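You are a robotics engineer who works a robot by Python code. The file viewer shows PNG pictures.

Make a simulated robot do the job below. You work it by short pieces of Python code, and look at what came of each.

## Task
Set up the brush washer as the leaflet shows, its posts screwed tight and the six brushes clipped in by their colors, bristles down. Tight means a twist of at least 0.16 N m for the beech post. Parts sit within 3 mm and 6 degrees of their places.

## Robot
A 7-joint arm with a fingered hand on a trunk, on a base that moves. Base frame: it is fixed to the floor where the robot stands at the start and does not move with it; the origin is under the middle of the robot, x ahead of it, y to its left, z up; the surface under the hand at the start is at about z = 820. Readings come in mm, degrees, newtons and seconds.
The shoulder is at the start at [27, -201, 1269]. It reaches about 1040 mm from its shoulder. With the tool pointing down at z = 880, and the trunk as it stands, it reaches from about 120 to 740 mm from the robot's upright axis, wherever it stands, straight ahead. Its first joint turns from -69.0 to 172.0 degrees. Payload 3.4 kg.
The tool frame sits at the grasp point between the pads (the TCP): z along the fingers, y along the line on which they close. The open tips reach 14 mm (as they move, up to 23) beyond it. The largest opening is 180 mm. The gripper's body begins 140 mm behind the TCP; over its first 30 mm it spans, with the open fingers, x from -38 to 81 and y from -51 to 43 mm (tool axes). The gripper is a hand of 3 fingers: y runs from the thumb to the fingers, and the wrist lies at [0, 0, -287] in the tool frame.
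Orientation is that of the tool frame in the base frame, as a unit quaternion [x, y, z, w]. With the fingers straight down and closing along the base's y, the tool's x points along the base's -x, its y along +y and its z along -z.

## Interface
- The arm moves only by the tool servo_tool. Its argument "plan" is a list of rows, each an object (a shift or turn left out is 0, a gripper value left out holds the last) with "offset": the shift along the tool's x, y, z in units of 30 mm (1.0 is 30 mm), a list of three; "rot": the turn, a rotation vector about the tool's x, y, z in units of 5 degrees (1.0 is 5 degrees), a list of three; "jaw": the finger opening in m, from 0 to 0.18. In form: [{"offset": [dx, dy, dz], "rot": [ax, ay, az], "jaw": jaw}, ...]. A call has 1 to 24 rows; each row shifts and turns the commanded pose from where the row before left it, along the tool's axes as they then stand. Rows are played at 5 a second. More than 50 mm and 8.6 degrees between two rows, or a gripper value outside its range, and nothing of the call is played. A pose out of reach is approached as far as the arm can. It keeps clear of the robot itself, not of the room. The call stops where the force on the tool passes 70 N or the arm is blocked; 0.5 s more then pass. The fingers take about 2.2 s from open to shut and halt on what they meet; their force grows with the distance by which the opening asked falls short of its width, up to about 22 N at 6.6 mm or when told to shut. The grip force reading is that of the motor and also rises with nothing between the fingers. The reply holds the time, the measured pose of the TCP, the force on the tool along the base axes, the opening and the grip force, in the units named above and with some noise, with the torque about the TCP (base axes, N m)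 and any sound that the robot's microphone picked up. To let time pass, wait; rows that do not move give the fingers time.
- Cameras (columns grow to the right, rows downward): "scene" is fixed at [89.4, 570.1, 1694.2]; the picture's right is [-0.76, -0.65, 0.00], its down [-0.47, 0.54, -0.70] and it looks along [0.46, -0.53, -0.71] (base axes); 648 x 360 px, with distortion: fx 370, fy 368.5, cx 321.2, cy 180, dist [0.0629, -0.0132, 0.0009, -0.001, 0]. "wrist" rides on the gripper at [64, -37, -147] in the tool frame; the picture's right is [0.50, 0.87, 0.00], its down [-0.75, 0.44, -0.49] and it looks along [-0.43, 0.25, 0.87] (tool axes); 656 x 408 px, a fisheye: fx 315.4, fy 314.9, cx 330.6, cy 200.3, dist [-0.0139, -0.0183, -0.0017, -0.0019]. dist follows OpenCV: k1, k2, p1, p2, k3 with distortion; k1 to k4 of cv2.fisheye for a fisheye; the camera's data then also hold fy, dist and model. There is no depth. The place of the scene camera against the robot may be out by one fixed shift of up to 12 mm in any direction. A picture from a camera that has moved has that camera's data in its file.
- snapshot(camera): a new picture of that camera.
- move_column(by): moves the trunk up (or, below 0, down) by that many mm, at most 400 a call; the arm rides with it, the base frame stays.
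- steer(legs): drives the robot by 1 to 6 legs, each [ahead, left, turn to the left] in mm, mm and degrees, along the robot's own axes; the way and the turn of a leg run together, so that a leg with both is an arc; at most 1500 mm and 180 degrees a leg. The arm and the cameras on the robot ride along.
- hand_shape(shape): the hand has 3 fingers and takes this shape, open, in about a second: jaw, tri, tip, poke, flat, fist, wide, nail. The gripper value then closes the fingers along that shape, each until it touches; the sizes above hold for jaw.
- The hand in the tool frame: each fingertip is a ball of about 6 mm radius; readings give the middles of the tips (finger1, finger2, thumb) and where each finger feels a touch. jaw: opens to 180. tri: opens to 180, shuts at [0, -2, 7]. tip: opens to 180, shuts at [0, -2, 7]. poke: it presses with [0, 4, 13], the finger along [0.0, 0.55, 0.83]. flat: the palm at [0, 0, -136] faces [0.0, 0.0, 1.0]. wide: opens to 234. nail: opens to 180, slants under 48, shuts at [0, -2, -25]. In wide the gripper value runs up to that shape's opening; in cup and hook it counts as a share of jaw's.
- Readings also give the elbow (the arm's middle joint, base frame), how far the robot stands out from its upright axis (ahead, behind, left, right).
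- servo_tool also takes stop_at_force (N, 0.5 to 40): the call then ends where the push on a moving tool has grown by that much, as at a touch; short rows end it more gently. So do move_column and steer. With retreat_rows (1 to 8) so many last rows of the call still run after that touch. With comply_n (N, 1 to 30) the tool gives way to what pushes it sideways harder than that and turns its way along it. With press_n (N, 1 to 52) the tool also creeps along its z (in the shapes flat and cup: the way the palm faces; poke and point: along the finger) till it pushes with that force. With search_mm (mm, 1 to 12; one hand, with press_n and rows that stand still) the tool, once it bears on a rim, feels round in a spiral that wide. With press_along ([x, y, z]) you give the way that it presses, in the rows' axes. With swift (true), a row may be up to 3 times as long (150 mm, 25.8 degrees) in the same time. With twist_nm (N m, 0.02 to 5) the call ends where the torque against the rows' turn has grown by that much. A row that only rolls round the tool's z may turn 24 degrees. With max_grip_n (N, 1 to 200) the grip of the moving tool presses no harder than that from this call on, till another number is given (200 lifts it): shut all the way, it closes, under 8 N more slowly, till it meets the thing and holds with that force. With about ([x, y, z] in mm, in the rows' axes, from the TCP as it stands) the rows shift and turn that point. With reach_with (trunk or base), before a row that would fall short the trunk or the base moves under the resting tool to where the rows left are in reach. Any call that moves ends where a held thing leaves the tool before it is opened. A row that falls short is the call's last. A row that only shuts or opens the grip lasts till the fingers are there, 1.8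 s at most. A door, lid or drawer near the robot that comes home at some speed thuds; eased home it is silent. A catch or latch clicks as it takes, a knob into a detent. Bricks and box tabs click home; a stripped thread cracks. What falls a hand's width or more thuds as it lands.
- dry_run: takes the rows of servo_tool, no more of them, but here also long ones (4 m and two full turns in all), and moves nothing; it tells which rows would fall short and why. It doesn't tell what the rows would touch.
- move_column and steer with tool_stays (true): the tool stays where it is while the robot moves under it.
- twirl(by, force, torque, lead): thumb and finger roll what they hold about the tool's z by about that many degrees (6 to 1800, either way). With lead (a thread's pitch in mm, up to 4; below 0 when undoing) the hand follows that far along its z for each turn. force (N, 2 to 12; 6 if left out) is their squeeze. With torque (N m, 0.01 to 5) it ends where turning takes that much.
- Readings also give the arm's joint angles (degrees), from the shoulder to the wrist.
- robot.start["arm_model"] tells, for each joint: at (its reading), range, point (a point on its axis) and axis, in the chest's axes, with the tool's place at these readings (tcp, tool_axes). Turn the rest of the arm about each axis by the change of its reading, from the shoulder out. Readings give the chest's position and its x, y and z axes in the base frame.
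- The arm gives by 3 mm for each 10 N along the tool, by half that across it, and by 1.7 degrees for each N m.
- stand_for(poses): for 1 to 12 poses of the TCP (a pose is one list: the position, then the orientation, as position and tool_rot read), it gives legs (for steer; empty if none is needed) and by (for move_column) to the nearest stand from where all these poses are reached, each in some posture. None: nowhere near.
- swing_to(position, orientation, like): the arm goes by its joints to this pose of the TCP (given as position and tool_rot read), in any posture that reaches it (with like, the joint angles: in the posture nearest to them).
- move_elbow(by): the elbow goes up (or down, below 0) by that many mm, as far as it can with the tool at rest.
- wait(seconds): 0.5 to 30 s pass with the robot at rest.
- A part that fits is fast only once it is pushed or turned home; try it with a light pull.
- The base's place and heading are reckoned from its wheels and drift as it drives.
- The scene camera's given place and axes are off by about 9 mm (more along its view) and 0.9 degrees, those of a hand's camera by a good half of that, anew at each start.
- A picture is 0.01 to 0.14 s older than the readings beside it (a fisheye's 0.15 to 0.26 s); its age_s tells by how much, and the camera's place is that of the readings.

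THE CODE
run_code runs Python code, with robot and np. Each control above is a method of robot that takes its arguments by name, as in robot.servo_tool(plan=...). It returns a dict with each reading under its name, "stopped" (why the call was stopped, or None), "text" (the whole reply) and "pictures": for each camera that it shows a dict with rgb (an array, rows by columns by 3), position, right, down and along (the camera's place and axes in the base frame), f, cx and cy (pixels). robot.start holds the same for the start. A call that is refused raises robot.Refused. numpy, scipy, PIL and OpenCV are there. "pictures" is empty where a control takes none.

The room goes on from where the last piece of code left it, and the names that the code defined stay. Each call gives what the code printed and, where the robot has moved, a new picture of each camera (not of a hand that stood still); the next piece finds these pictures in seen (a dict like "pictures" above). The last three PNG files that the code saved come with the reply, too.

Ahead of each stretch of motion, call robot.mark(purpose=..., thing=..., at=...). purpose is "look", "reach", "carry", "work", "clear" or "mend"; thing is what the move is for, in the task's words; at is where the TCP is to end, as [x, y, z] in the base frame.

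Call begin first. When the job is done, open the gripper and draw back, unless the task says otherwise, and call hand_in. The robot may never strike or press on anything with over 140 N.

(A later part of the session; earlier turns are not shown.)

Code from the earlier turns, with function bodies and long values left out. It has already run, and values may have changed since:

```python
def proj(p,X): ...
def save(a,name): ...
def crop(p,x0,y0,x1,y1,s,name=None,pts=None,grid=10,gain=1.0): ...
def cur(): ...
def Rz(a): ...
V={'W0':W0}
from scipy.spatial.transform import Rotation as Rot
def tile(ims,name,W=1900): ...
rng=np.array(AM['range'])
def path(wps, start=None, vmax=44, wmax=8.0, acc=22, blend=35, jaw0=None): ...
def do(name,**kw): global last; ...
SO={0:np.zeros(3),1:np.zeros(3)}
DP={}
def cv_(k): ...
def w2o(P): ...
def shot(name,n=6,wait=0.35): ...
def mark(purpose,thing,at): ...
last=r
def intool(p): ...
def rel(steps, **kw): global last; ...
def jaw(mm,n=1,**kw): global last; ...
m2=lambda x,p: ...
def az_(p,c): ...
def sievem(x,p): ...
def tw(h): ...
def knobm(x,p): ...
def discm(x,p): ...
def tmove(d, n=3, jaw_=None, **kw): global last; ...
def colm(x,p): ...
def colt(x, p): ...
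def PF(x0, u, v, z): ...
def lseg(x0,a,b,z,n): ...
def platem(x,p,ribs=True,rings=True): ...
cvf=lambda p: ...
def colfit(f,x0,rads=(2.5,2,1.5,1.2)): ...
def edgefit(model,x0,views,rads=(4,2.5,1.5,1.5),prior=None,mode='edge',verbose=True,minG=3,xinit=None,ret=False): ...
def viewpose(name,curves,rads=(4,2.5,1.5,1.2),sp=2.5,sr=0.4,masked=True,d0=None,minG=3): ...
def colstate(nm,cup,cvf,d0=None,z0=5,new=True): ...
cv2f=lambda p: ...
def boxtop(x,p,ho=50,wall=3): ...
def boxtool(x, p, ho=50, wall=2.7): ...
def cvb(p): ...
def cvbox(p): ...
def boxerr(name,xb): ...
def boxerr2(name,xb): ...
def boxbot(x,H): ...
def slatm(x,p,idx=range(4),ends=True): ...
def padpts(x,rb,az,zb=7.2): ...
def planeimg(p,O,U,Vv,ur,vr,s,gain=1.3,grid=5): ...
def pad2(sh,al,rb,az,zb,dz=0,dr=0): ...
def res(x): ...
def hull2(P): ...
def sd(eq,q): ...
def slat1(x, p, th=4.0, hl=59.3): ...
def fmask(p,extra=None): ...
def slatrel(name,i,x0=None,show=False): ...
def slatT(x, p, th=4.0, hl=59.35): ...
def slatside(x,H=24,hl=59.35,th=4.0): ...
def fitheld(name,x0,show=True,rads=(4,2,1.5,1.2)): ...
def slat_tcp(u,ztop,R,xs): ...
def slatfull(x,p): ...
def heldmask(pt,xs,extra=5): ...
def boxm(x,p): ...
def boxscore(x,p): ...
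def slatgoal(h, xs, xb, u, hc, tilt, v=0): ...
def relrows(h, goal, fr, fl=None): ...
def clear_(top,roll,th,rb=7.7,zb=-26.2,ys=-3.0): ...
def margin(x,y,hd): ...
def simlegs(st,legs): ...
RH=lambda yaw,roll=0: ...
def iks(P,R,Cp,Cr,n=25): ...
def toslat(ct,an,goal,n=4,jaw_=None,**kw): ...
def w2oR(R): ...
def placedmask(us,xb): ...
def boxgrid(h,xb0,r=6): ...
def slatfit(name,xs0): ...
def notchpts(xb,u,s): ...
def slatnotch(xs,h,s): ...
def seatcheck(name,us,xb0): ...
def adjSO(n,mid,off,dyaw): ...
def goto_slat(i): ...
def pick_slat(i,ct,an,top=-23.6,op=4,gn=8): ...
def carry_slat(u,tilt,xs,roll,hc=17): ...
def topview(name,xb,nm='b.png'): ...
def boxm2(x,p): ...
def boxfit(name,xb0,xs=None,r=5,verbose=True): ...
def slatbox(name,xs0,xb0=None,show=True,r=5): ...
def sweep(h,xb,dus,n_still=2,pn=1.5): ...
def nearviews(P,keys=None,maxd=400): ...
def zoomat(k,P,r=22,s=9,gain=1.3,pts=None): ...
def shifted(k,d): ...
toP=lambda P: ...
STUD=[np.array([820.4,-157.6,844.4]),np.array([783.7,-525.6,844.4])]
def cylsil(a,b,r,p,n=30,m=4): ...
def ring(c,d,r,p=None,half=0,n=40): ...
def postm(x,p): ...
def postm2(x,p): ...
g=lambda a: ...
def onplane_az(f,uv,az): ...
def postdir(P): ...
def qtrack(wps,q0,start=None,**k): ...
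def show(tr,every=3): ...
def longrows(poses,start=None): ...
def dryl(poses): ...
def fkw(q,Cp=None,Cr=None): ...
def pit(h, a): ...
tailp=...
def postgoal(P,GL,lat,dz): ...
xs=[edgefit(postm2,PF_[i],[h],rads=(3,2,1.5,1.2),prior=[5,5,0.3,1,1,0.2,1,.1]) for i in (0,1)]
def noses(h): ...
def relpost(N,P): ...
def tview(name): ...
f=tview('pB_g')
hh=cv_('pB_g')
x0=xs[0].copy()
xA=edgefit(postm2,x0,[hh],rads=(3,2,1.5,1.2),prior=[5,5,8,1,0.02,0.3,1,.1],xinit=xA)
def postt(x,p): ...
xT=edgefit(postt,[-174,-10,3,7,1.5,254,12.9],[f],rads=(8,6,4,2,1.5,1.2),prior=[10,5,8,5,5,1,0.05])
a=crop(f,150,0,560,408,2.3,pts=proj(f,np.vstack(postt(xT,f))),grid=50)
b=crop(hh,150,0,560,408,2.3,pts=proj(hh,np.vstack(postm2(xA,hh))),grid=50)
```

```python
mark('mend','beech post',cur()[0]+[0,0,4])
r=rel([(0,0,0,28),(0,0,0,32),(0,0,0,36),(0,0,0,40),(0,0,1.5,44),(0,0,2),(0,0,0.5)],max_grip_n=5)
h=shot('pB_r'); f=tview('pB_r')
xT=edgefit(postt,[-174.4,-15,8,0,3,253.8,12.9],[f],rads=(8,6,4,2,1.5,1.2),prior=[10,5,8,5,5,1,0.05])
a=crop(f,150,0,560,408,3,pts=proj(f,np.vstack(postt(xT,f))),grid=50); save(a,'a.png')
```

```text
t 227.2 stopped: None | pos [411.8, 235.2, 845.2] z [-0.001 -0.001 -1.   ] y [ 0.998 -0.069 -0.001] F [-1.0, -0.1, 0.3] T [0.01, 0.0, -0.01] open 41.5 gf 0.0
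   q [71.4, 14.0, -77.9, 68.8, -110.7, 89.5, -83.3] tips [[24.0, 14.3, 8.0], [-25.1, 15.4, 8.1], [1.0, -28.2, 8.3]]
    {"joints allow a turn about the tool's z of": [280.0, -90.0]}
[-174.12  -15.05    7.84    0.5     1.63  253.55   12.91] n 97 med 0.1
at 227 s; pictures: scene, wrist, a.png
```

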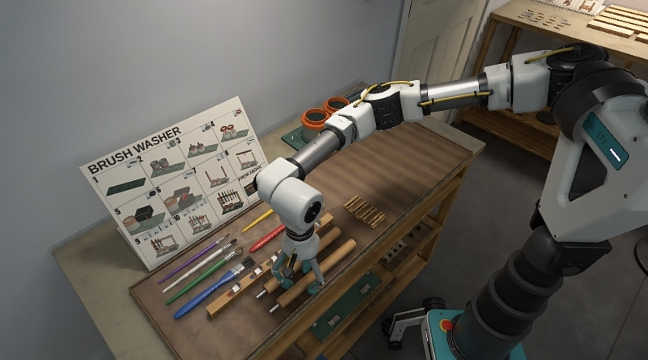

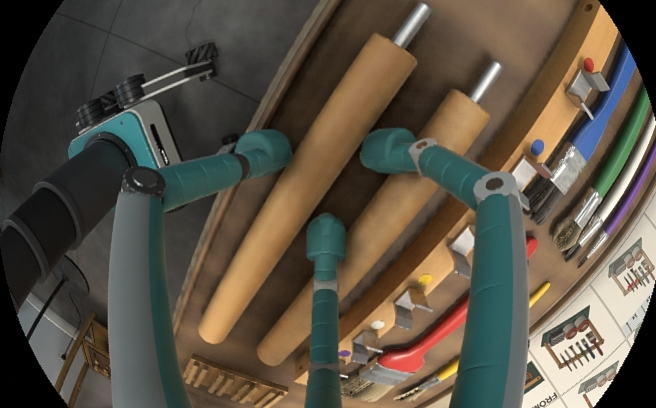

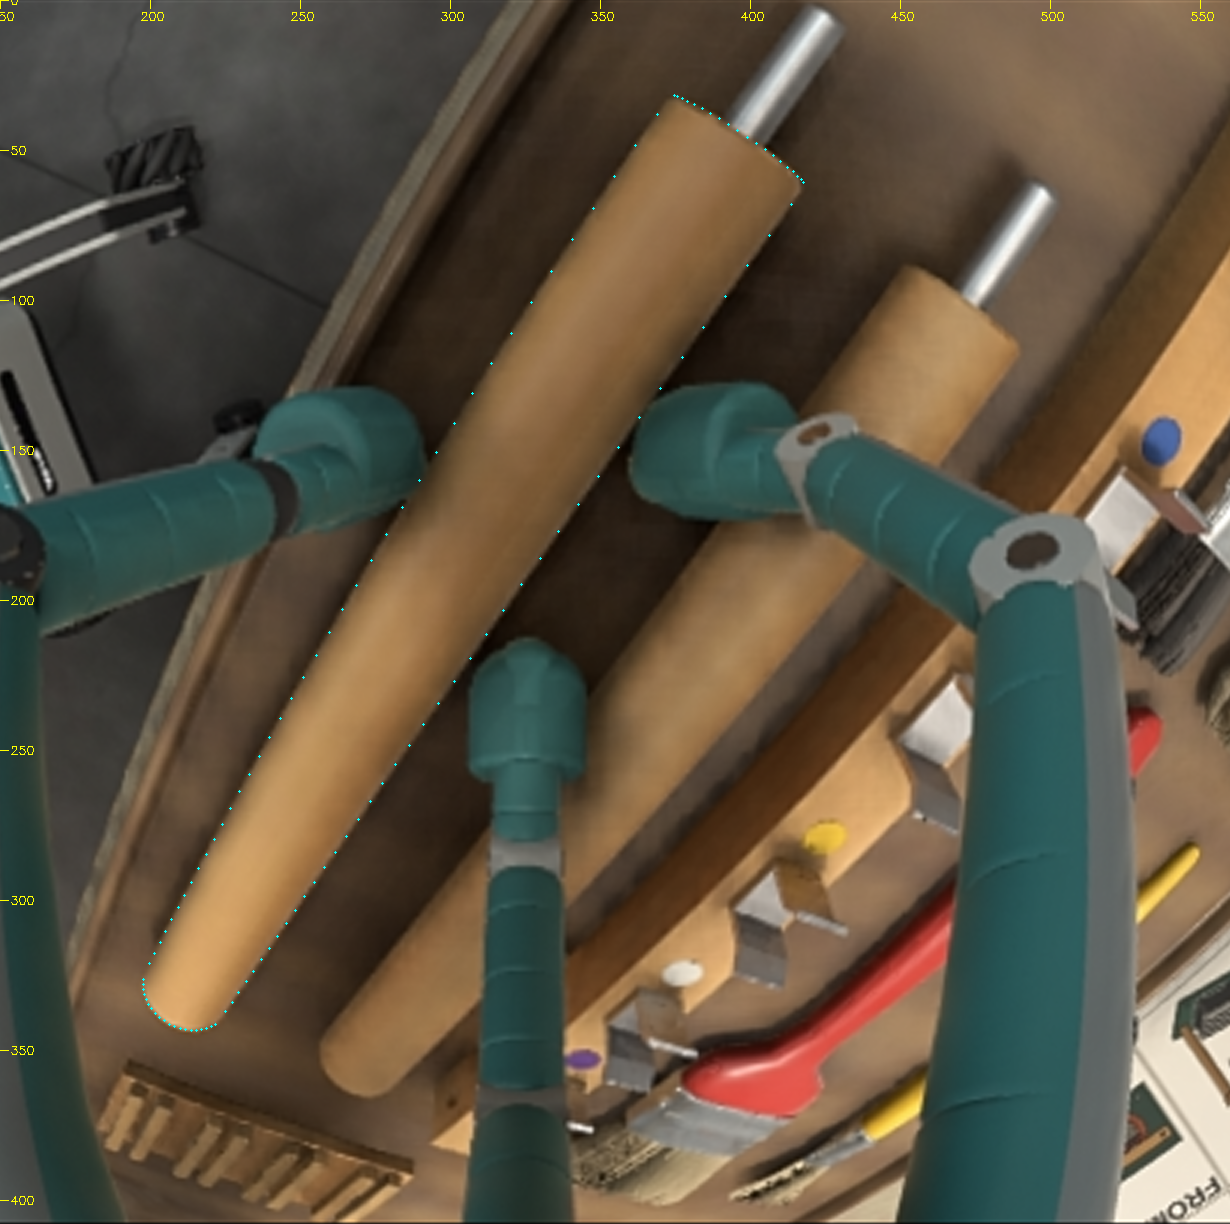

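```python
hh=cv_('pB_r'); print(hh['T'][0], DP.get('pB_r'), SO[2])
def both(x,p): # A xy,yaw ; B xy,yaw ; z ; L ; r
    return postm([x[0],x[1],x[6],x[2],x[7],x[8]],p)+postm([x[3],x[4],x[6],x[5],x[7],x[8]],p)
t,R=hh['T']; b=t+R@xT[:3]
xb=edgefit(both,[441,53,-4.65,b[0],b[1],-6,835.5,253.8,12.9],[hh],rads=(5,3,2,1.5,1.2),prior=[5,5,2,5,5,3,8,0.05,0.5]); print('axis below TCP',t[2]-xb[6])
# joint fit of post A over the three heights for its true size
vs=[cv_(k) for k in ('pB_a','pB_b','pB_g','pB_r')]; vs[0].pop('mask'); vs[2].pop('mask')
for v in vs:
    x=edgefit(postm,[441,53,835.5,-4.65,253.8,12.9],[v],rads=(4,3,2,1.5,1.2),prior=[5,5,8,2,0.05,0.5]); print('   TCP z',v['T'][0][2].round(1),'reading',v['rd']['position'][2],'below',(v['T'][0][2]-x[2]).round(1))
```

```text
[412.59471687 230.47702518 845.45230987] None [-1.86521804 -6.14075678 -0.3381711 ]
[440.4   53.51  -4.61 384.48  57.8   -6.01 837.71 253.8   13.04] n 147 med 0.09
axis below TCP 7.742159820970642
[439.9   52.56 835.47  -4.73 253.8   12.94] n 100 med 0.11
   TCP z 930.3 reading 930.3 below 94.9
[441.54  53.14 833.95  -4.79 253.8   13.06] n 68 med 0.1
   TCP z 867.4 reading 867.7 below 33.4
[441.34  52.39 837.06  -4.62 253.8   13.11] n 89 med 0.1
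   TCP z 841.2 reading 839.5 below 4.2
[440.43  53.49 837.62  -4.61 253.8   13.04] n 65 med 0.1
   TCP z 845.5 reading 845.2 below 7.8
at 227 s; pictures: none, as the robot has not moved
```

```python
mark('reach','beech post',cur()[0]+[0,0,2])
r=rel([(0,0,2),(0,0,0,35),(0,0,0),(0,0,0)],max_grip_n=6)
def pfit(name,x0,show=True):
    f=tview(name); x=edgefit(postt,x0,[f],rads=(8,6,4,2,1.5,1.2),prior=[10,5,8,5,5,0.05,0.3])
    print('axis at x=0: y %.1f z %.1f'%(x[1]-x[0]*np.tan(np.radians(x[4])),x[2]+x[0]*np.tan(np.radians(x[3]))))
    if show: crop(f,150,0,560,408,3,'a.png',pts=proj(f,np.vstack(postt(x,f))),grid=50)
    return x
h=shot('pB_g2'); xT=pfit('pB_g2',[-174,-12,9,0,1,253.8,13])
```

```text
t 228.8 stopped: None | pos [413.2, 235.3, 848.5] z [-0.001 -0.001 -1.   ] y [ 0.998 -0.069 -0.001] F [0.1, 1.5, 2.2] T [0.01, -0.01, 0.01] open 32.2 gf 1.0
   q [71.7, 14.1, -77.8, 68.9, -110.5, 89.7, -83.4] tips [[15.7, 10.9, 6.5], [-17.9, 11.0, 7.9], [-0.2, -24.3, 6.9]]
    {'mean force': [0.18, 0.18, 1.08], 'touch': [[15.5, 7.0, 7.7], [-17.5, 6.1, 7.9], [0.1, -19.6, 8.8]], "joints allow a turn about the tool's z of": [280.0, -90.0]}
[-174.91  -12.73   11.15    0.42    1.92  253.8    12.94] n 98 med 0.11
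axis at x=0: y -6.9 z 9.9
at 229 s; pictures: scene, wrist, a.png
```

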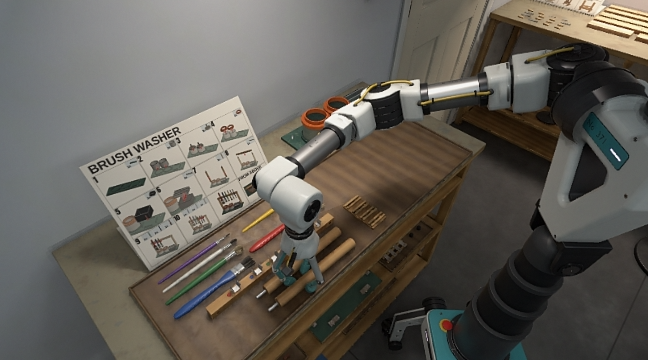

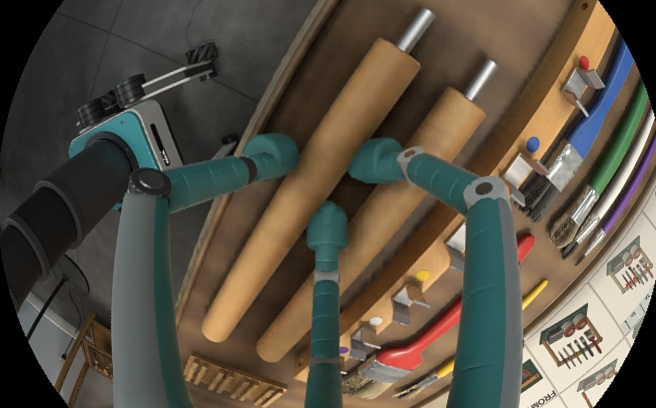

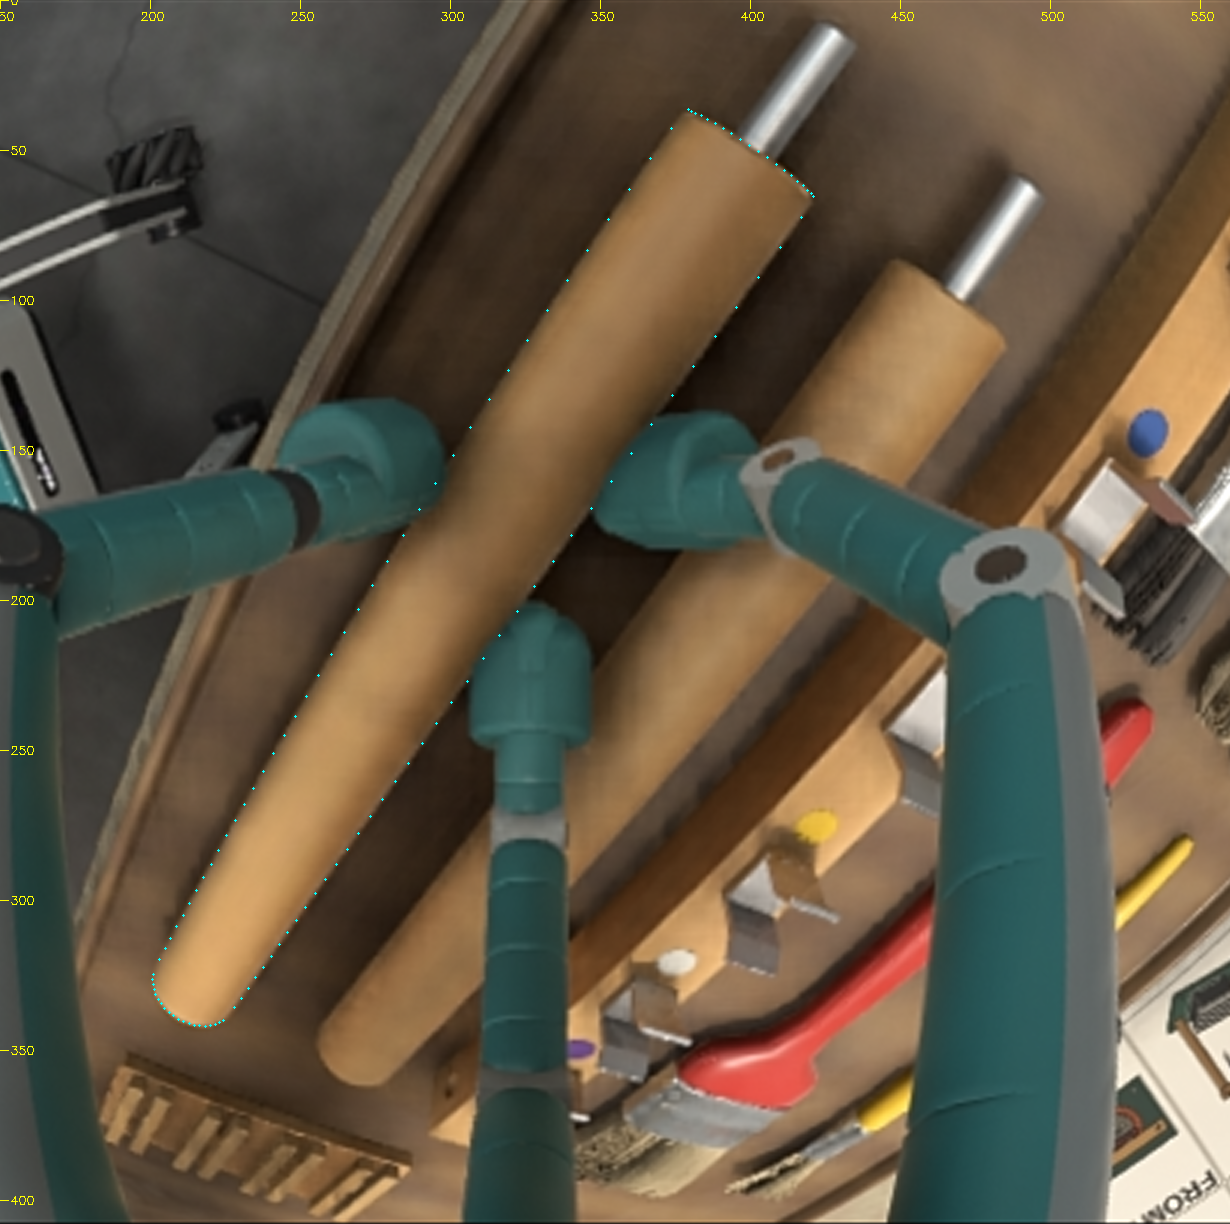

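```python
r=rel([(0,0,-1.2),(0,0,0),(0,0,0,28),(0,0,0),(0,0,0)],max_grip_n=8)
h=shot('pB_g3'); xT=pfit('pB_g3',xT)
```

```text
t 230.4 stopped: None | pos [412.8, 236.0, 847.1] z [-0.001 -0.001 -1.   ] y [ 0.998 -0.069 -0.001] F [0.8, -0.3, 2.4] T [0.02, -0.01, -0.01] open 30.6 gf 7.4
   q [71.6, 14.0, -77.9, 68.8, -110.6, 89.6, -83.5] tips [[10.5, 10.1, 4.8], [-13.1, 10.6, 5.4], [0.2, -23.6, 7.2]]
    {'mean force': [0.18, 0.07, 2.15], 'touch': [[11.6, 6.3, 6.8], [-13.0, 4.6, 7.7], [0.1, -18.5, 8.1]], "joints allow a turn about the tool's z of": [280.0, -90.0]}
[-174.86  -12.96    9.85    0.41    1.96  253.8    12.97] n 97 med 0.11
axis at x=0: y -7.0 z 8.6
at 230 s; pictures: scene, wrist, a.png
```

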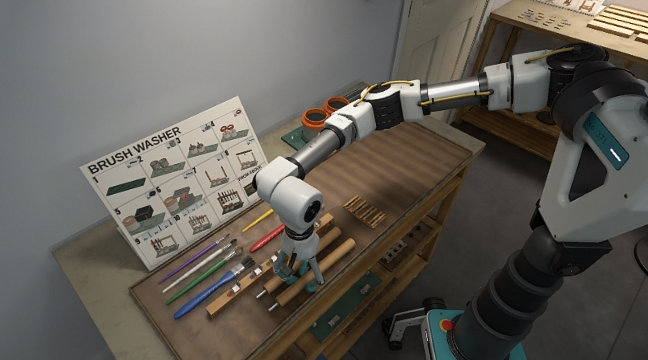

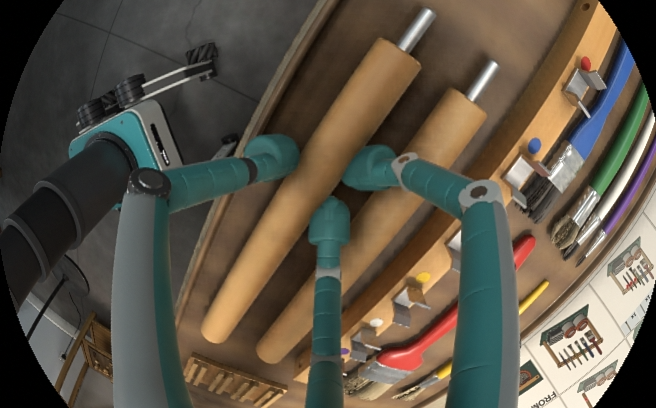

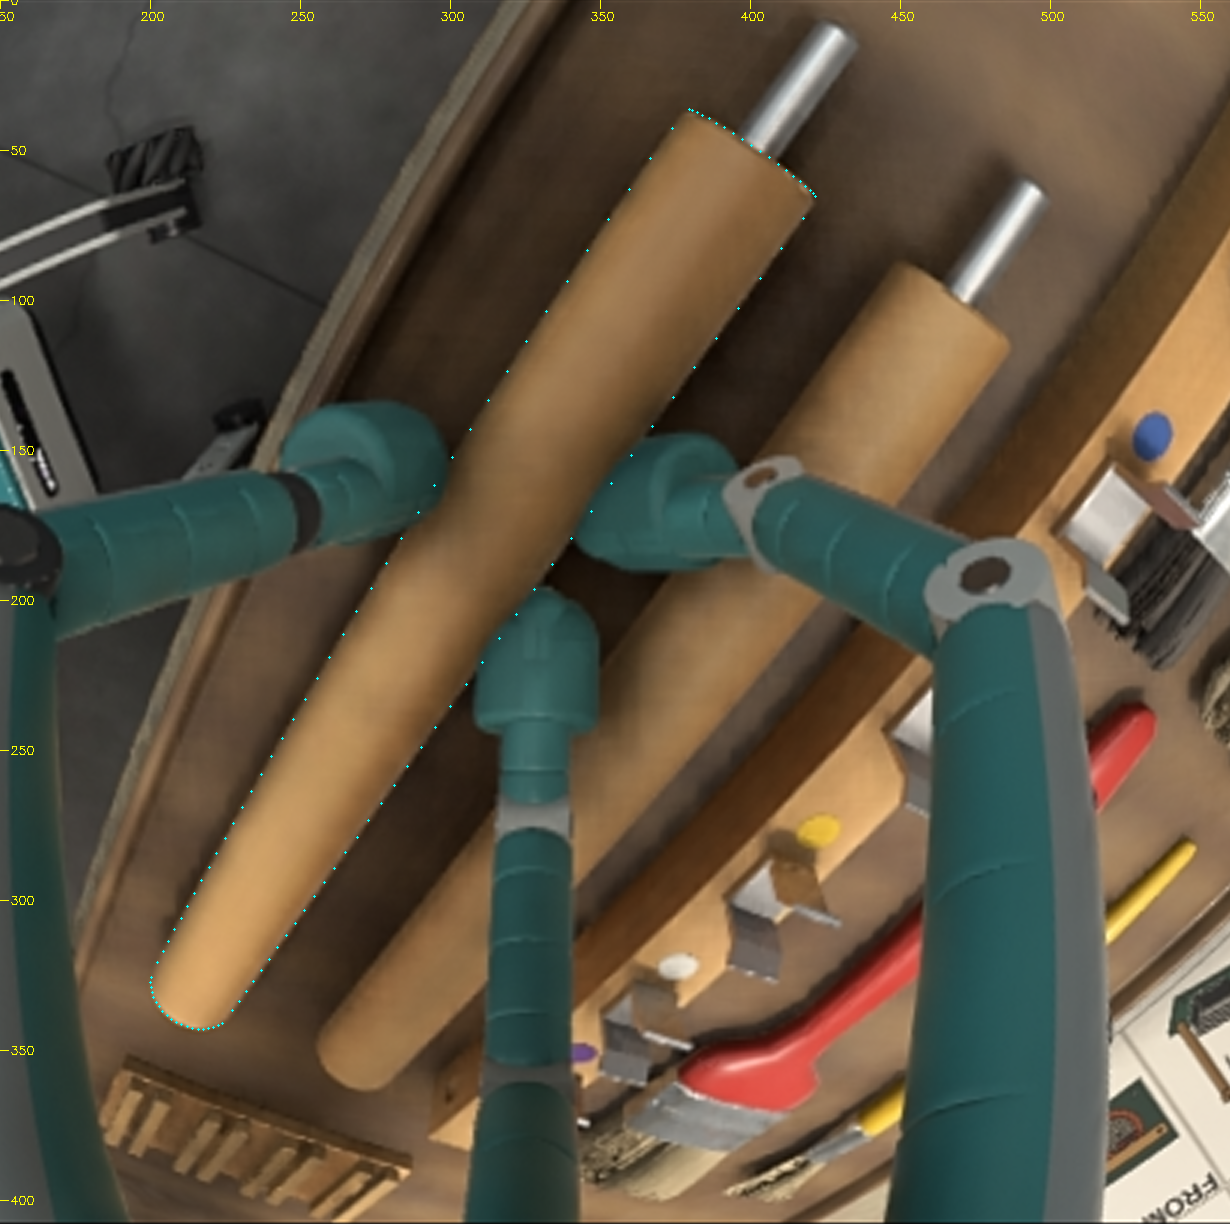

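```python
mark('carry','beech post',w2o(np.r_[STUD[1][:2],1015]))
r=rel([(0,0,2),(0,0,4),(0,0,4),(0,0,2),(0,0,0),(0,0,0)])
h=shot('pB_l'); xT=pfit('pB_l',xT)
```

```text
t 231.7 stopped: None | pos [411.6, 236.8, 857.2] z [-0.001 -0.001 -1.   ] y [ 0.998 -0.069 -0.001] F [0.5, -1.2, -1.7] T [0.02, -0.01, 0.04] open 30.7 gf 7.6
   q [72.3, 14.1, -77.6, 69.4, -110.1, 90.5, -83.0] tips [[10.6, 8.3, 5.6], [-13.8, 8.1, 6.8], [-0.2, -24.2, 7.1]]
    {'mean force': [-0.11, -0.09, -0.57], 'touch': [[12.6, 5.1, 6.8], [-13.5, 3.9, 6.9], [0.1, -19.8, 7.5]], "joints allow a turn about the tool's z of": [270.0, -90.0]}
[-174.37  -12.75   19.35    2.98    1.46  253.8    13.02] n 100 med 0.1
axis at x=0: y -8.3 z 10.3
at 232 s; pictures: scene, wrist, a.png
```

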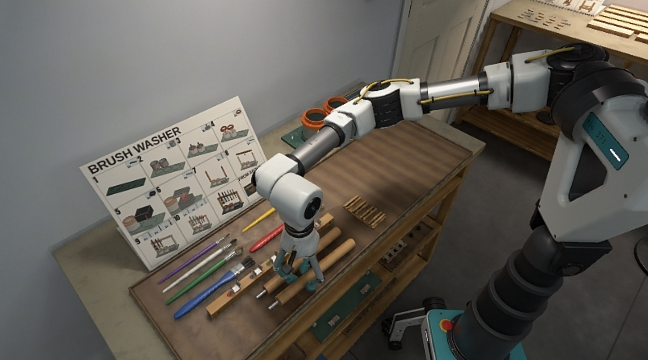

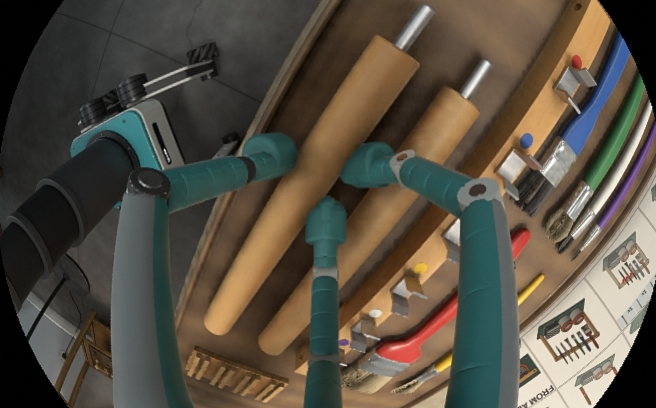

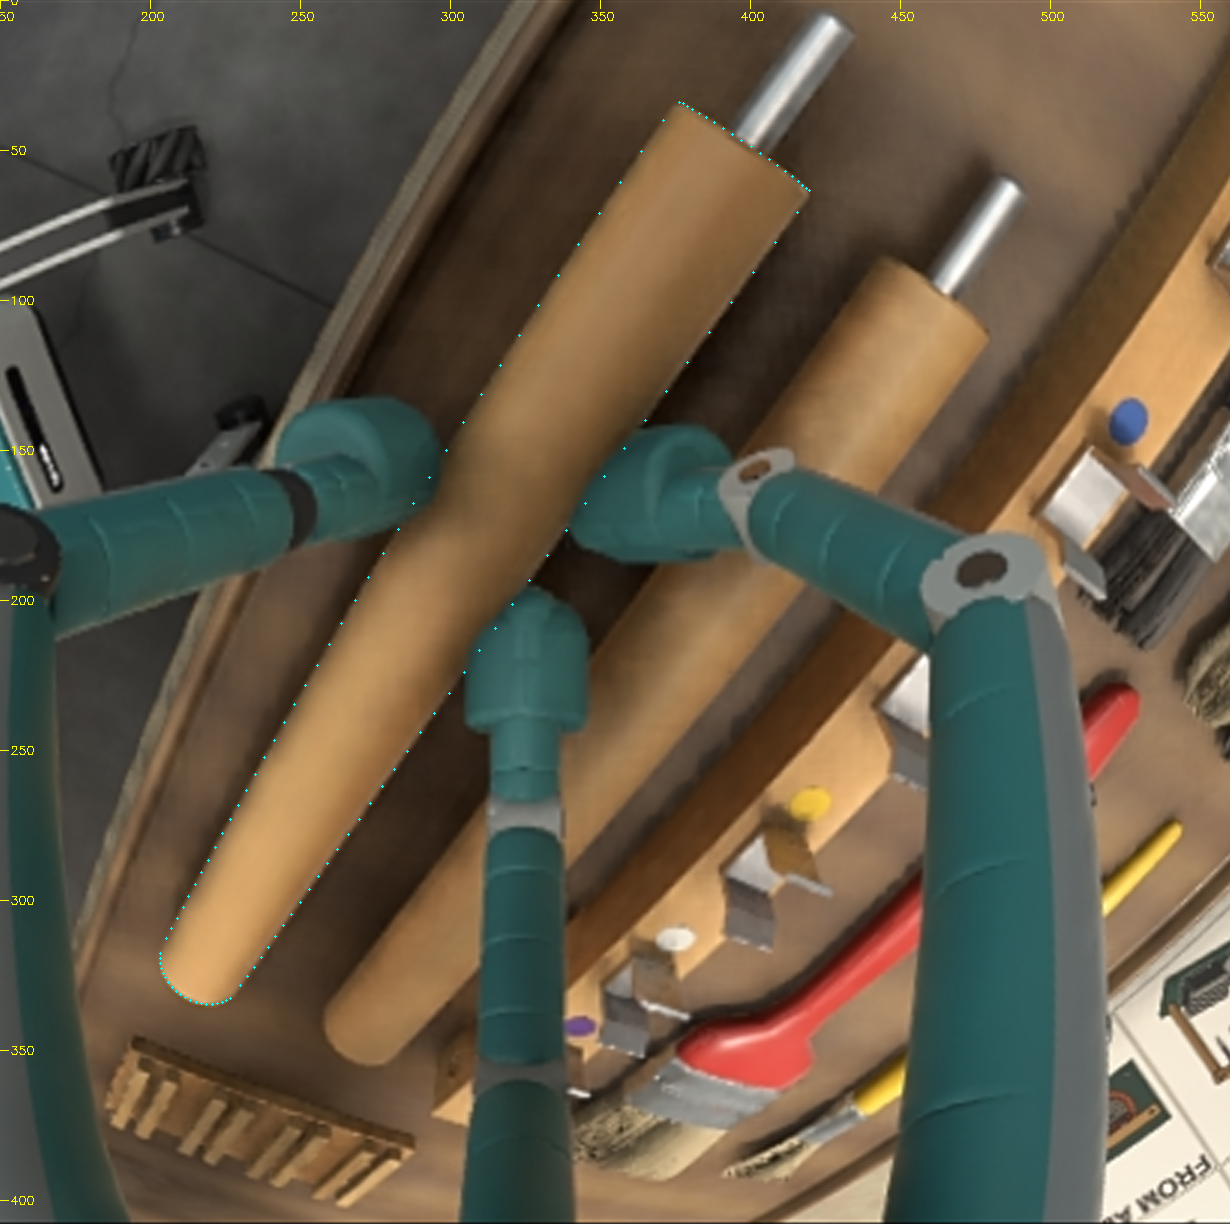

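```python
def raise_path(xT,h_end=85,lift=50,slide=(0,0),n=8):
    p0,R0=cur(); foot=p0+R0@xT[:3]; E=foot-[0,0,13]; ax=R0[:,1].copy(); ax[2]=0; ax/=np.linalg.norm(ax)
    h0=np.degrees(np.arctan2(R0[1,0],R0[0,0])); W=[]
    for a in np.linspace(0,90,n+1)[1:]:
        Q=Rz((h_end-h0)*(a/90)**2)@Rot.from_rotvec(ax*np.radians(a)).as_matrix(); s=max(0,(a-45)/45)
        W.append((E+Q@(p0-E)+np.r_[np.array(slide)*s**2,lift*s**2],Q@R0))
    return W
qn=last['joint angles']
for he,sl in [(85,(0,0)),(75,(30,0)),(95,(30,30)),(85,(40,40))]:
    W=raise_path(xT,he,50,sl)
    S=w2o(np.r_[STUD[1][:2],1045])
    W2_=[(np.array([560,-40,1120.]),RH(he-12)),(np.array([710,-270,1135.]),RH(48)),(S+[0,0,50],RH(20))]
    print('---',he,sl); t_=qtrack(W+W2_+[(S-[0,0,30],RH(20))],qn); show(t_,3); dryl(W+W2_+tailp)
```

```text
--- 85 (0, 0)
0 [411. 233. 869.] [  72.   18.  -76.   75. -110.   88.  -82.] err 0.000 elbow [ 474. -137. 1155.]
3 [409. 201. 934.] [  67.   38.  -70.  105. -115.   72.  -73.] err 0.000 elbow [ 509. -270. 1151.]
6 [406. 146. 982.] [  55.   59.  -63.  126. -124.   47.  -69.] err 0.000 elbow [ 490. -421. 1155.]
9 [ 401.   76. 1024.] [  25.   78.  -45.  138. -158.   14.  -42.] err 0.000 elbow [ 430. -545. 1191.]
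12 [ 438.   13. 1067.] [ -39.   71.   18.  135. -159.   -8.  -48.] err 0.000 elbow [ 338. -614. 1164.]
15 [ 548.  -37. 1114.] [ -63.   74.   50.  128. -155.  -11.  -40.] err 0.000 elbow [ 333. -631. 1218.]
16 [ 577.  -66. 1122.] [ -63.   71.   51.  127. -155.  -11.  -40.] err 0.031 elbow [ 317. -638. 1210.]
17 [ 601. -102. 1124.] [ -63.   67.   52.  125. -155.  -12.  -41.] err 0.062 elbow [ 294. -647. 1199.]
18 [ 624. -139. 1126.] [ -63.   63.   53.  123. -155.  -12.  -42.] err 0.088 elbow [ 274. -653. 1190.]
19 [ 648. -175. 1129.] [ -63.   60.   54.  121. -155.  -12.  -42.] err 0.109 elbow [ 257. -657. 1183.]
20 [ 672. -211. 1131.] [ -63.   58.   56.  119. -155.  -13.  -42.] err 0.124 elbow [ 243. -660. 1178.]
21 [ 695. -248. 1133.] [ -63.   56.   57.  116. -155.  -13.  -42.] err 0.135 elbow [ 233. -661. 1175.]
22 [ 714. -286. 1132.] [ -63.   54.   58.  114. -155.  -13.  -42.] err 0.140 elbow [ 221. -663. 1170.]
23 [ 728. -327. 1126.] [ -63.   52.   59.  112. -155.  -12.  -43.] err 0.139 elbow [ 205. -664. 1164.]
24 [ 740. -368. 1119.] [ -63.   50.   60.  110. -155.  -12.  -43.] err 0.134 elbow [ 192. -665. 1160.]
25 [ 753. -409. 1113.] [ -63.   48.   61.  107. -155.  -12.  -43.] err 0.125 elbow [ 182. -665. 1157.]
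26 [ 766. -450. 1106.] [ -63.   47.   62.  104. -155.  -12.  -43.] err 0.113 elbow [ 177. -665. 1155.]
27 [ 778. -491. 1099.] [ -63.   47.   63.  100. -155.  -11.  -43.] err 0.097 elbow [ 174. -665. 1155.]
28 [ 786. -516. 1078.] [ -63.   47.   62.   96. -155.  -13.  -43.] err 0.065 elbow [ 176. -665. 1155.]
30 [ 787. -518. 1015.] [ -62.   49.   56.   90. -157.  -19.  -42.] err 0.000 elbow [ 186. -663. 1151.]
every row is in reach
--- 75 (30, 0)
0 [412. 233. 869.] [  72.   18.  -77.   75. -110.   88.  -82.] err 0.000 elbow [ 474. -137. 1155.]
3 [412. 202. 933.] [  67.   38.  -70.  104. -115.   73.  -72.] err 0.000 elbow [ 509. -268. 1152.]
6 [411. 147. 981.] [  56.   58.  -64.  126. -128.   50.  -63.] err 0.000 elbow [ 492. -414. 1154.]
9 [ 415.   79. 1022.] [  21.   75.  -39.  141. -164.   25.  -37.] err 0.000 elbow [ 427. -540. 1171.]
12 [ 451.   14. 1065.] [ -35.   60.   15.  139. -162.    4.  -52.] err 0.000 elbow [ 296. -612. 1106.]
15 [ 554.  -41. 1116.] [ -47.   64.   38.  135. -154.    4.  -47.] err 0.000 elbow [ 298. -632. 1154.]
18 [ 628. -144. 1127.] [ -65.   60.   58.  129. -164.   -4.  -33.] err 0.029 elbow [ 253. -659. 1189.]
19 [ 651. -180. 1129.] [ -65.   58.   58.  125. -164.   -7.  -33.] err 0.058 elbow [ 240. -662. 1184.]
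20 [ 675. -216. 1131.] [ -65.   56.   59.  121. -164.  -10.  -33.] err 0.082 elbow [ 232. -663. 1181.]
21 [ 698. -252. 1134.] [ -65.   56.   60.  117. -164.  -12.  -32.] err 0.102 elbow [ 227. -664. 1180.]
22 [ 716. -290. 1132.] [ -65.   54.   61.  114. -164.  -13.  -33.] err 0.111 elbow [ 217. -665. 1176.]
23 [ 729. -330. 1125.] [ -65.   52.   62.  112. -164.  -13.  -33.] err 0.109 elbow [ 201. -666. 1171.]
24 [ 741. -371. 1119.] [ -65.   50.   62.  110. -164.  -13.  -34.] err 0.104 elbow [ 189. -667. 1167.]
25 [ 754. -411. 1112.] [ -65.   48.   63.  107. -164.  -13.  -34.] err 0.095 elbow [ 180. -667. 1164.]
26 [ 766. -452. 1106.] [ -65.   47.   64.  104. -164.  -12.  -34.] err 0.083 elbow [ 175. -667. 1163.]
27 [ 779. -492. 1099.] [ -65.   47.   65.  101. -164.  -11.  -34.] err 0.068 elbow [ 173. -667. 1163.]
28 [ 786. -516. 1077.] [ -65.   47.   64.   97. -164.  -12.  -34.] err 0.035 elbow [ 174. -667. 1163.]
30 [ 787. -518. 1015.] [ -60.   47.   57.   91. -164.  -17.  -37.] err 0.000 elbow [ 182. -660. 1143.]
would fall short: row 10, 11 (row 10: joint 1, 5 at its end (1 is at the shoulder); short by 160.0 mm and 9.0 degrees; another posture of the arm reaches the last pose; with reach_with the robot looks for a place from which the rows are in reach)
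--- 95 (30, 30)
0 [411. 233. 869.] [  72.   18.  -77.   75. -110.   88.  -82.] err 0.000 elbow [ 474. -137. 1155.]
3 [407. 202. 933.] [  67.   38.  -70.  104. -115.   72.  -74.] err 0.000 elbow [ 509. -268. 1151.]
6 [402. 149. 982.] [  55.   59.  -64.  123. -119.   45.  -75.] err 0.000 elbow [ 491. -419. 1154.]
9 [ 412.   94. 1023.] [  80.   77. -106.  125. -117.   -4.  -81.] err 0.000 elbow [ 467. -508. 1242.]
12 [ 462.   39. 1066.] [  92.   84. -120.  119. -136.  -29.  -63.] err 0.000 elbow [ 438. -549. 1258.]
15 [ 554.  -37. 1115.] [  98.  100. -113.  120. -159.  -25.  -32.] err 0.000 elbow [ 365. -615. 1258.]
18 [ 626. -142. 1127.] [  96.  113. -108.  119. -161.  -22.  -29.] err 0.000 elbow [ 288. -656. 1254.]
21 [ 697. -250. 1134.] [  97.  121. -106.  115. -160.  -17.  -29.] err 0.000 elbow [ 237. -672. 1247.]
24 [ 741. -370. 1119.] [ 101.  127. -108.  109. -159.  -15.  -30.] err 0.000 elbow [ 196. -679. 1229.]
27 [ 779. -492. 1099.] [ 106.  131. -110.  100. -160.  -13.  -32.] err 0.000 elbow [ 177. -677. 1204.]
30 [ 787. -518. 1015.] [ 120.  133. -123.   91. -164.  -17.  -37.] err 0.000 elbow [ 182. -660. 1143.]
every row is in reach
--- 85 (40, 40)
0 [411. 233. 869.] [  72.   18.  -77.   75. -110.   88.  -82.] err 0.000 elbow [ 474. -137. 1155.]
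3 [409. 202. 933.] [  67.   38.  -70.  104. -115.   73.  -73.] err 0.000 elbow [ 509. -268. 1151.]
6 [407. 148. 982.] [  56.   59.  -64.  125. -124.   47.  -69.] err 0.000 elbow [ 491. -417. 1154.]
9 [ 418.   96. 1023.] [  33.   75.  -51.  132. -147.   13.  -53.] err 0.000 elbow [ 441. -527. 1181.]
12 [ 467.   44. 1067.] [ -19.   73.   -0.  130. -159.   -6.  -47.] err 0.000 elbow [ 373. -586. 1155.]
15 [ 554.  -37. 1115.] [ -63.   74.   50.  127. -153.  -12.  -42.] err 0.000 elbow [ 337. -629. 1221.]
16 [ 580.  -70. 1122.] [ -63.   70.   51.  126. -153.  -12.  -43.] err 0.036 elbow [ 315. -639. 1210.]
17 [ 603. -106. 1124.] [ -63.   66.   52.  125. -153.  -12.  -44.] err 0.067 elbow [ 293. -647. 1200.]
18 [ 627. -142. 1127.] [ -63.   63.   53.  123. -153.  -12.  -44.] err 0.092 elbow [ 273. -653. 1191.]
19 [ 650. -178. 1129.] [ -63.   60.   54.  121. -153.  -12.  -44.] err 0.112 elbow [ 256. -657. 1185.]
20 [ 674. -214. 1131.] [ -63.   58.   56.  119. -153.  -13.  -44.] err 0.127 elbow [ 243. -660. 1180.]
21 [ 697. -251. 1134.] [ -63.   56.   57.  116. -153.  -13.  -44.] err 0.137 elbow [ 233. -662. 1176.]
22 [ 715. -289. 1132.] [ -63.   54.   58.  114. -153.  -12.  -44.] err 0.141 elbow [ 220. -663. 1172.]
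23 [ 728. -329. 1125.] [ -63.   52.   59.  112. -153.  -12.  -45.] err 0.139 elbow [ 204. -665. 1166.]
24 [ 741. -370. 1119.] [ -63.   50.   60.  109. -153.  -12.  -45.] err 0.134 elbow [ 192. -665. 1162.]
25 [ 754. -411. 1112.] [ -63.   48.   61.  107. -153.  -12.  -45.] err 0.125 elbow [ 183. -665. 1159.]
26 [ 766. -451. 1106.] [ -63.   47.   62.  103. -153.  -12.  -45.] err 0.113 elbow [ 177. -665. 1157.]
27 [ 779. -492. 1099.] [ -63.   47.   63.  100. -153.  -11.  -45.] err 0.097 elbow [ 175. -665. 1157.]
28 [ 786. -516. 1077.] [ -63.   47.   62.   96. -153.  -13.  -45.] err 0.066 elbow [ 177. -665. 1157.]
30 [ 787. -518. 1015.] [ -60.   48.   57.   91. -163.  -18.  -37.] err 0.000 elbow [ 182. -660. 1143.]
every row is in reach
at 232 s; pictures: scene, wrist
```

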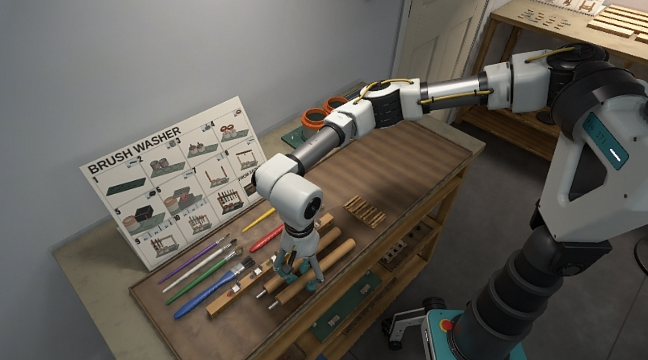

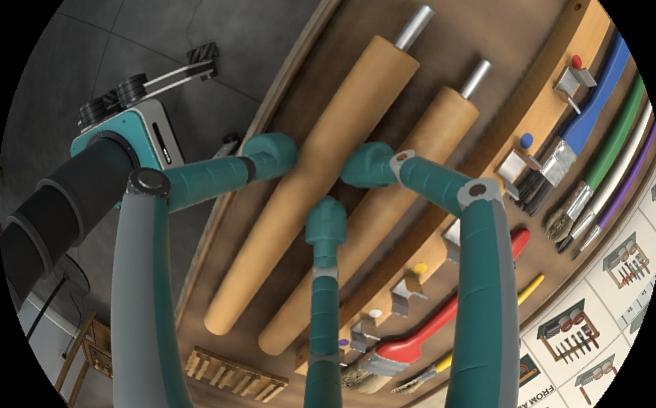

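```python
def raise_path2(xT,h_end=85,lift=50,end=(0,0),n=6,a0=50):
    p0,R0=cur(); foot=p0+R0@xT[:3]; E=foot-[0,0,13]; ax=R0[:,1].copy(); ax[2]=0; ax/=np.linalg.norm(ax)
    h0=np.degrees(np.arctan2(R0[1,0],R0[0,0])); W=[]; lane=np.array([np.cos(np.radians(h0)),np.sin(np.radians(h0)),0])
    for a in np.linspace(0,90,n+1)[1:]:
        Q=Rz((h_end-h0)*(a/90)**2)@Rot.from_rotvec(ax*np.radians(a)).as_matrix(); s=max(0,(a-a0)/(90-a0))
        P=p0+lane*end[1]*(a/90)+ax*end[0]*s**2; P[2]=(E+Q@(p0-E))[2]+lift*s**2
        W.append((P,Q@R0))
    return W
best=[]
for he in (85,92,99):
  for en in [(0,0),(30,0),(0,-40),(30,40)]:
    for h2,h3 in [(75,55),(85,62)]:
        W=raise_path2(xT,he,55,en)
        W2_=[(np.array([620,60,1115.]),RH(h2)),(np.array([735,-230,1135.]),RH(h3)),(S+[0,0,50],RH(22))]
        t_=qtrack(W+W2_+[(S-[0,0,30],RH(20))],qn); Q=np.array([x[1] for x in t_]); dq=np.abs(np.diff(Q,axis=0)).max()
        print(he,en,h2,h3,'end',Q[-1].round(0),'maxstep %.0f'%dq,'margin %.0f'%np.minimum(Q-rng[:,0],rng[:,1]-Q).min(),'err %.3f'%max(x[2] for x in t_))
```

```text
85 (0, 0) 75 55 end [  8. 105. -85.  83. -74. -72. -72.] maxstep 18 margin 4 err 0.001
85 (0, 0) 85 62 end [  76.  112. -125.   83.  -98.  -49.  -74.] maxstep 9 margin 3 err 0.000
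85 (30, 0) 75 55 end [ 15. 105. -89.  83. -76. -70. -73.] maxstep 13 margin 10 err 0.001
85 (30, 0) 85 62 end [  87.  115. -128.   83. -105.  -43.  -73.] maxstep 10 margin 4 err 0.000
85 (0, -40) 75 55 end [  6. 106. -84.  83. -73. -73. -72.] maxstep 30 margin 1 err 0.001
85 (0, -40) 85 62 end [  66.  109. -120.   83.  -92.  -54.  -75.] maxstep 10 margin 0 err 0.000
85 (30, 40) 75 55 end [ 20. 105. -93.  83. -77. -69. -73.] maxstep 12 margin 11 err 0.001
85 (30, 40) 85 62 end [  97.  119. -129.   84. -114.  -37.  -70.] maxstep 9 margin 6 err 0.000
92 (0, 0) 75 55 end [  51.  107. -113.   83.  -87.  -60.  -75.] maxstep 12 margin 27 err 0.000
92 (0, 0) 85 62 end [ 111.  127. -127.   87. -138.  -25.  -56.] maxstep 12 margin 10 err 0.000
92 (30, 0) 75 55 end [  77.  112. -125.   83.  -98.  -49.  -74.] maxstep 14 margin 22 err 0.000
92 (30, 0) 85 62 end [ 117.  131. -125.   89. -154.  -20.  -45.] maxstep 14 margin 4 err 0.000
92 (0, -40) 75 55 end [  47.  107. -110.   83.  -85.  -61.  -75.] maxstep 11 margin 25 err 0.000
92 (0, -40) 85 62 end [ 107.  124. -128.   85. -129.  -29.  -62.] maxstep 11 margin 9 err 0.000
92 (30, 40) 75 55 end [  81.  113. -126.   83. -100.  -47.  -74.] maxstep 16 margin 21 err 0.001
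92 (30, 40) 85 62 end [ 119.  132. -124.   90. -158.  -19.  -41.] maxstep 16 margin 1 err 0.001
99 (0, 0) 75 55 end [ -18.   24.   62.   84.  -68.   39. -172.] maxstep 42 margin 0 err 0.001
99 (0, 0) 85 62 end [ -18.   24.   62.   84.  -69.   39. -172.] maxstep 42 margin 0 err 0.001
99 (30, 0) 75 55 end [ -18.   24.   62.   84.  -68.   39. -172.] maxstep 40 margin 0 err 0.001
99 (30, 0) 85 62 end [ -18.   24.   62.   84.  -68.   39. -172.] maxstep 40 margin 0 err 0.001
99 (0, -40) 75 55 end [ -18.   24.   62.   84.  -68.   38. -172.] maxstep 43 margin 0 err 0.001
99 (0, -40) 85 62 end [ -18.   24.   62.   84.  -68.   39. -172.] maxstep 43 margin 0 err 0.001
99 (30, 40) 75 55 end [ -18.   24.   62.   84.  -68.   39. -172.] maxstep 41 margin 0 err 0.001
99 (30, 40) 85 62 end [ -18.   24.   62.   84.  -69.   39. -172.] maxstep 41 margin 0 err 0.001
at 232 s; pictures: none, as the robot has not moved
```

```python
W=raise_path2(xT,89,50,(15,-10))
rows=path(W,vmax=36,wmax=6.5,acc=14,blend=20); print(len(rows)); print(robot.dry_run(plan=rows)['text'][:80])
r=do('servo_tool',plan=rows)
h=shot('pB_u'); xT=pfit('pB_u',[-174.4,-12.7,14,1.5,1.4,253.8,13])
```

```text
16
every row is in reach
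fingertips at the last pose, as now bent (base frame): [[4
t 235.8 stopped: None | pos [426.3, 223.4, 1049.9] z [ 0.016  1.    -0.   ] y [ 1.    -0.016  0.   ] F [0.0, 0.2, -1.1] T [0.0, -0.02, -0.01] open 30.9 gf 8.0
   q [36.0, 52.2, -52.9, 113.8, -140.6, 2.8, -71.7] tips [[11.1, 9.2, 5.0], [-13.8, 8.1, 6.8], [-0.2, -24.2, 7.1]]
    {'touch': [[11.0, 4.6, 6.6], [-13.8, 3.8, 6.8], [0.5, -19.6, 8.1]], "joints allow a turn about the tool's z of": [280.0, -120.0]}
[-175.58  -13.46   20.92    3.52    1.65  253.8    12.86] n 94 med 0.18
axis at x=0: y -8.4 z 10.1
at 236 s; pictures: scene, wrist, a.png
```

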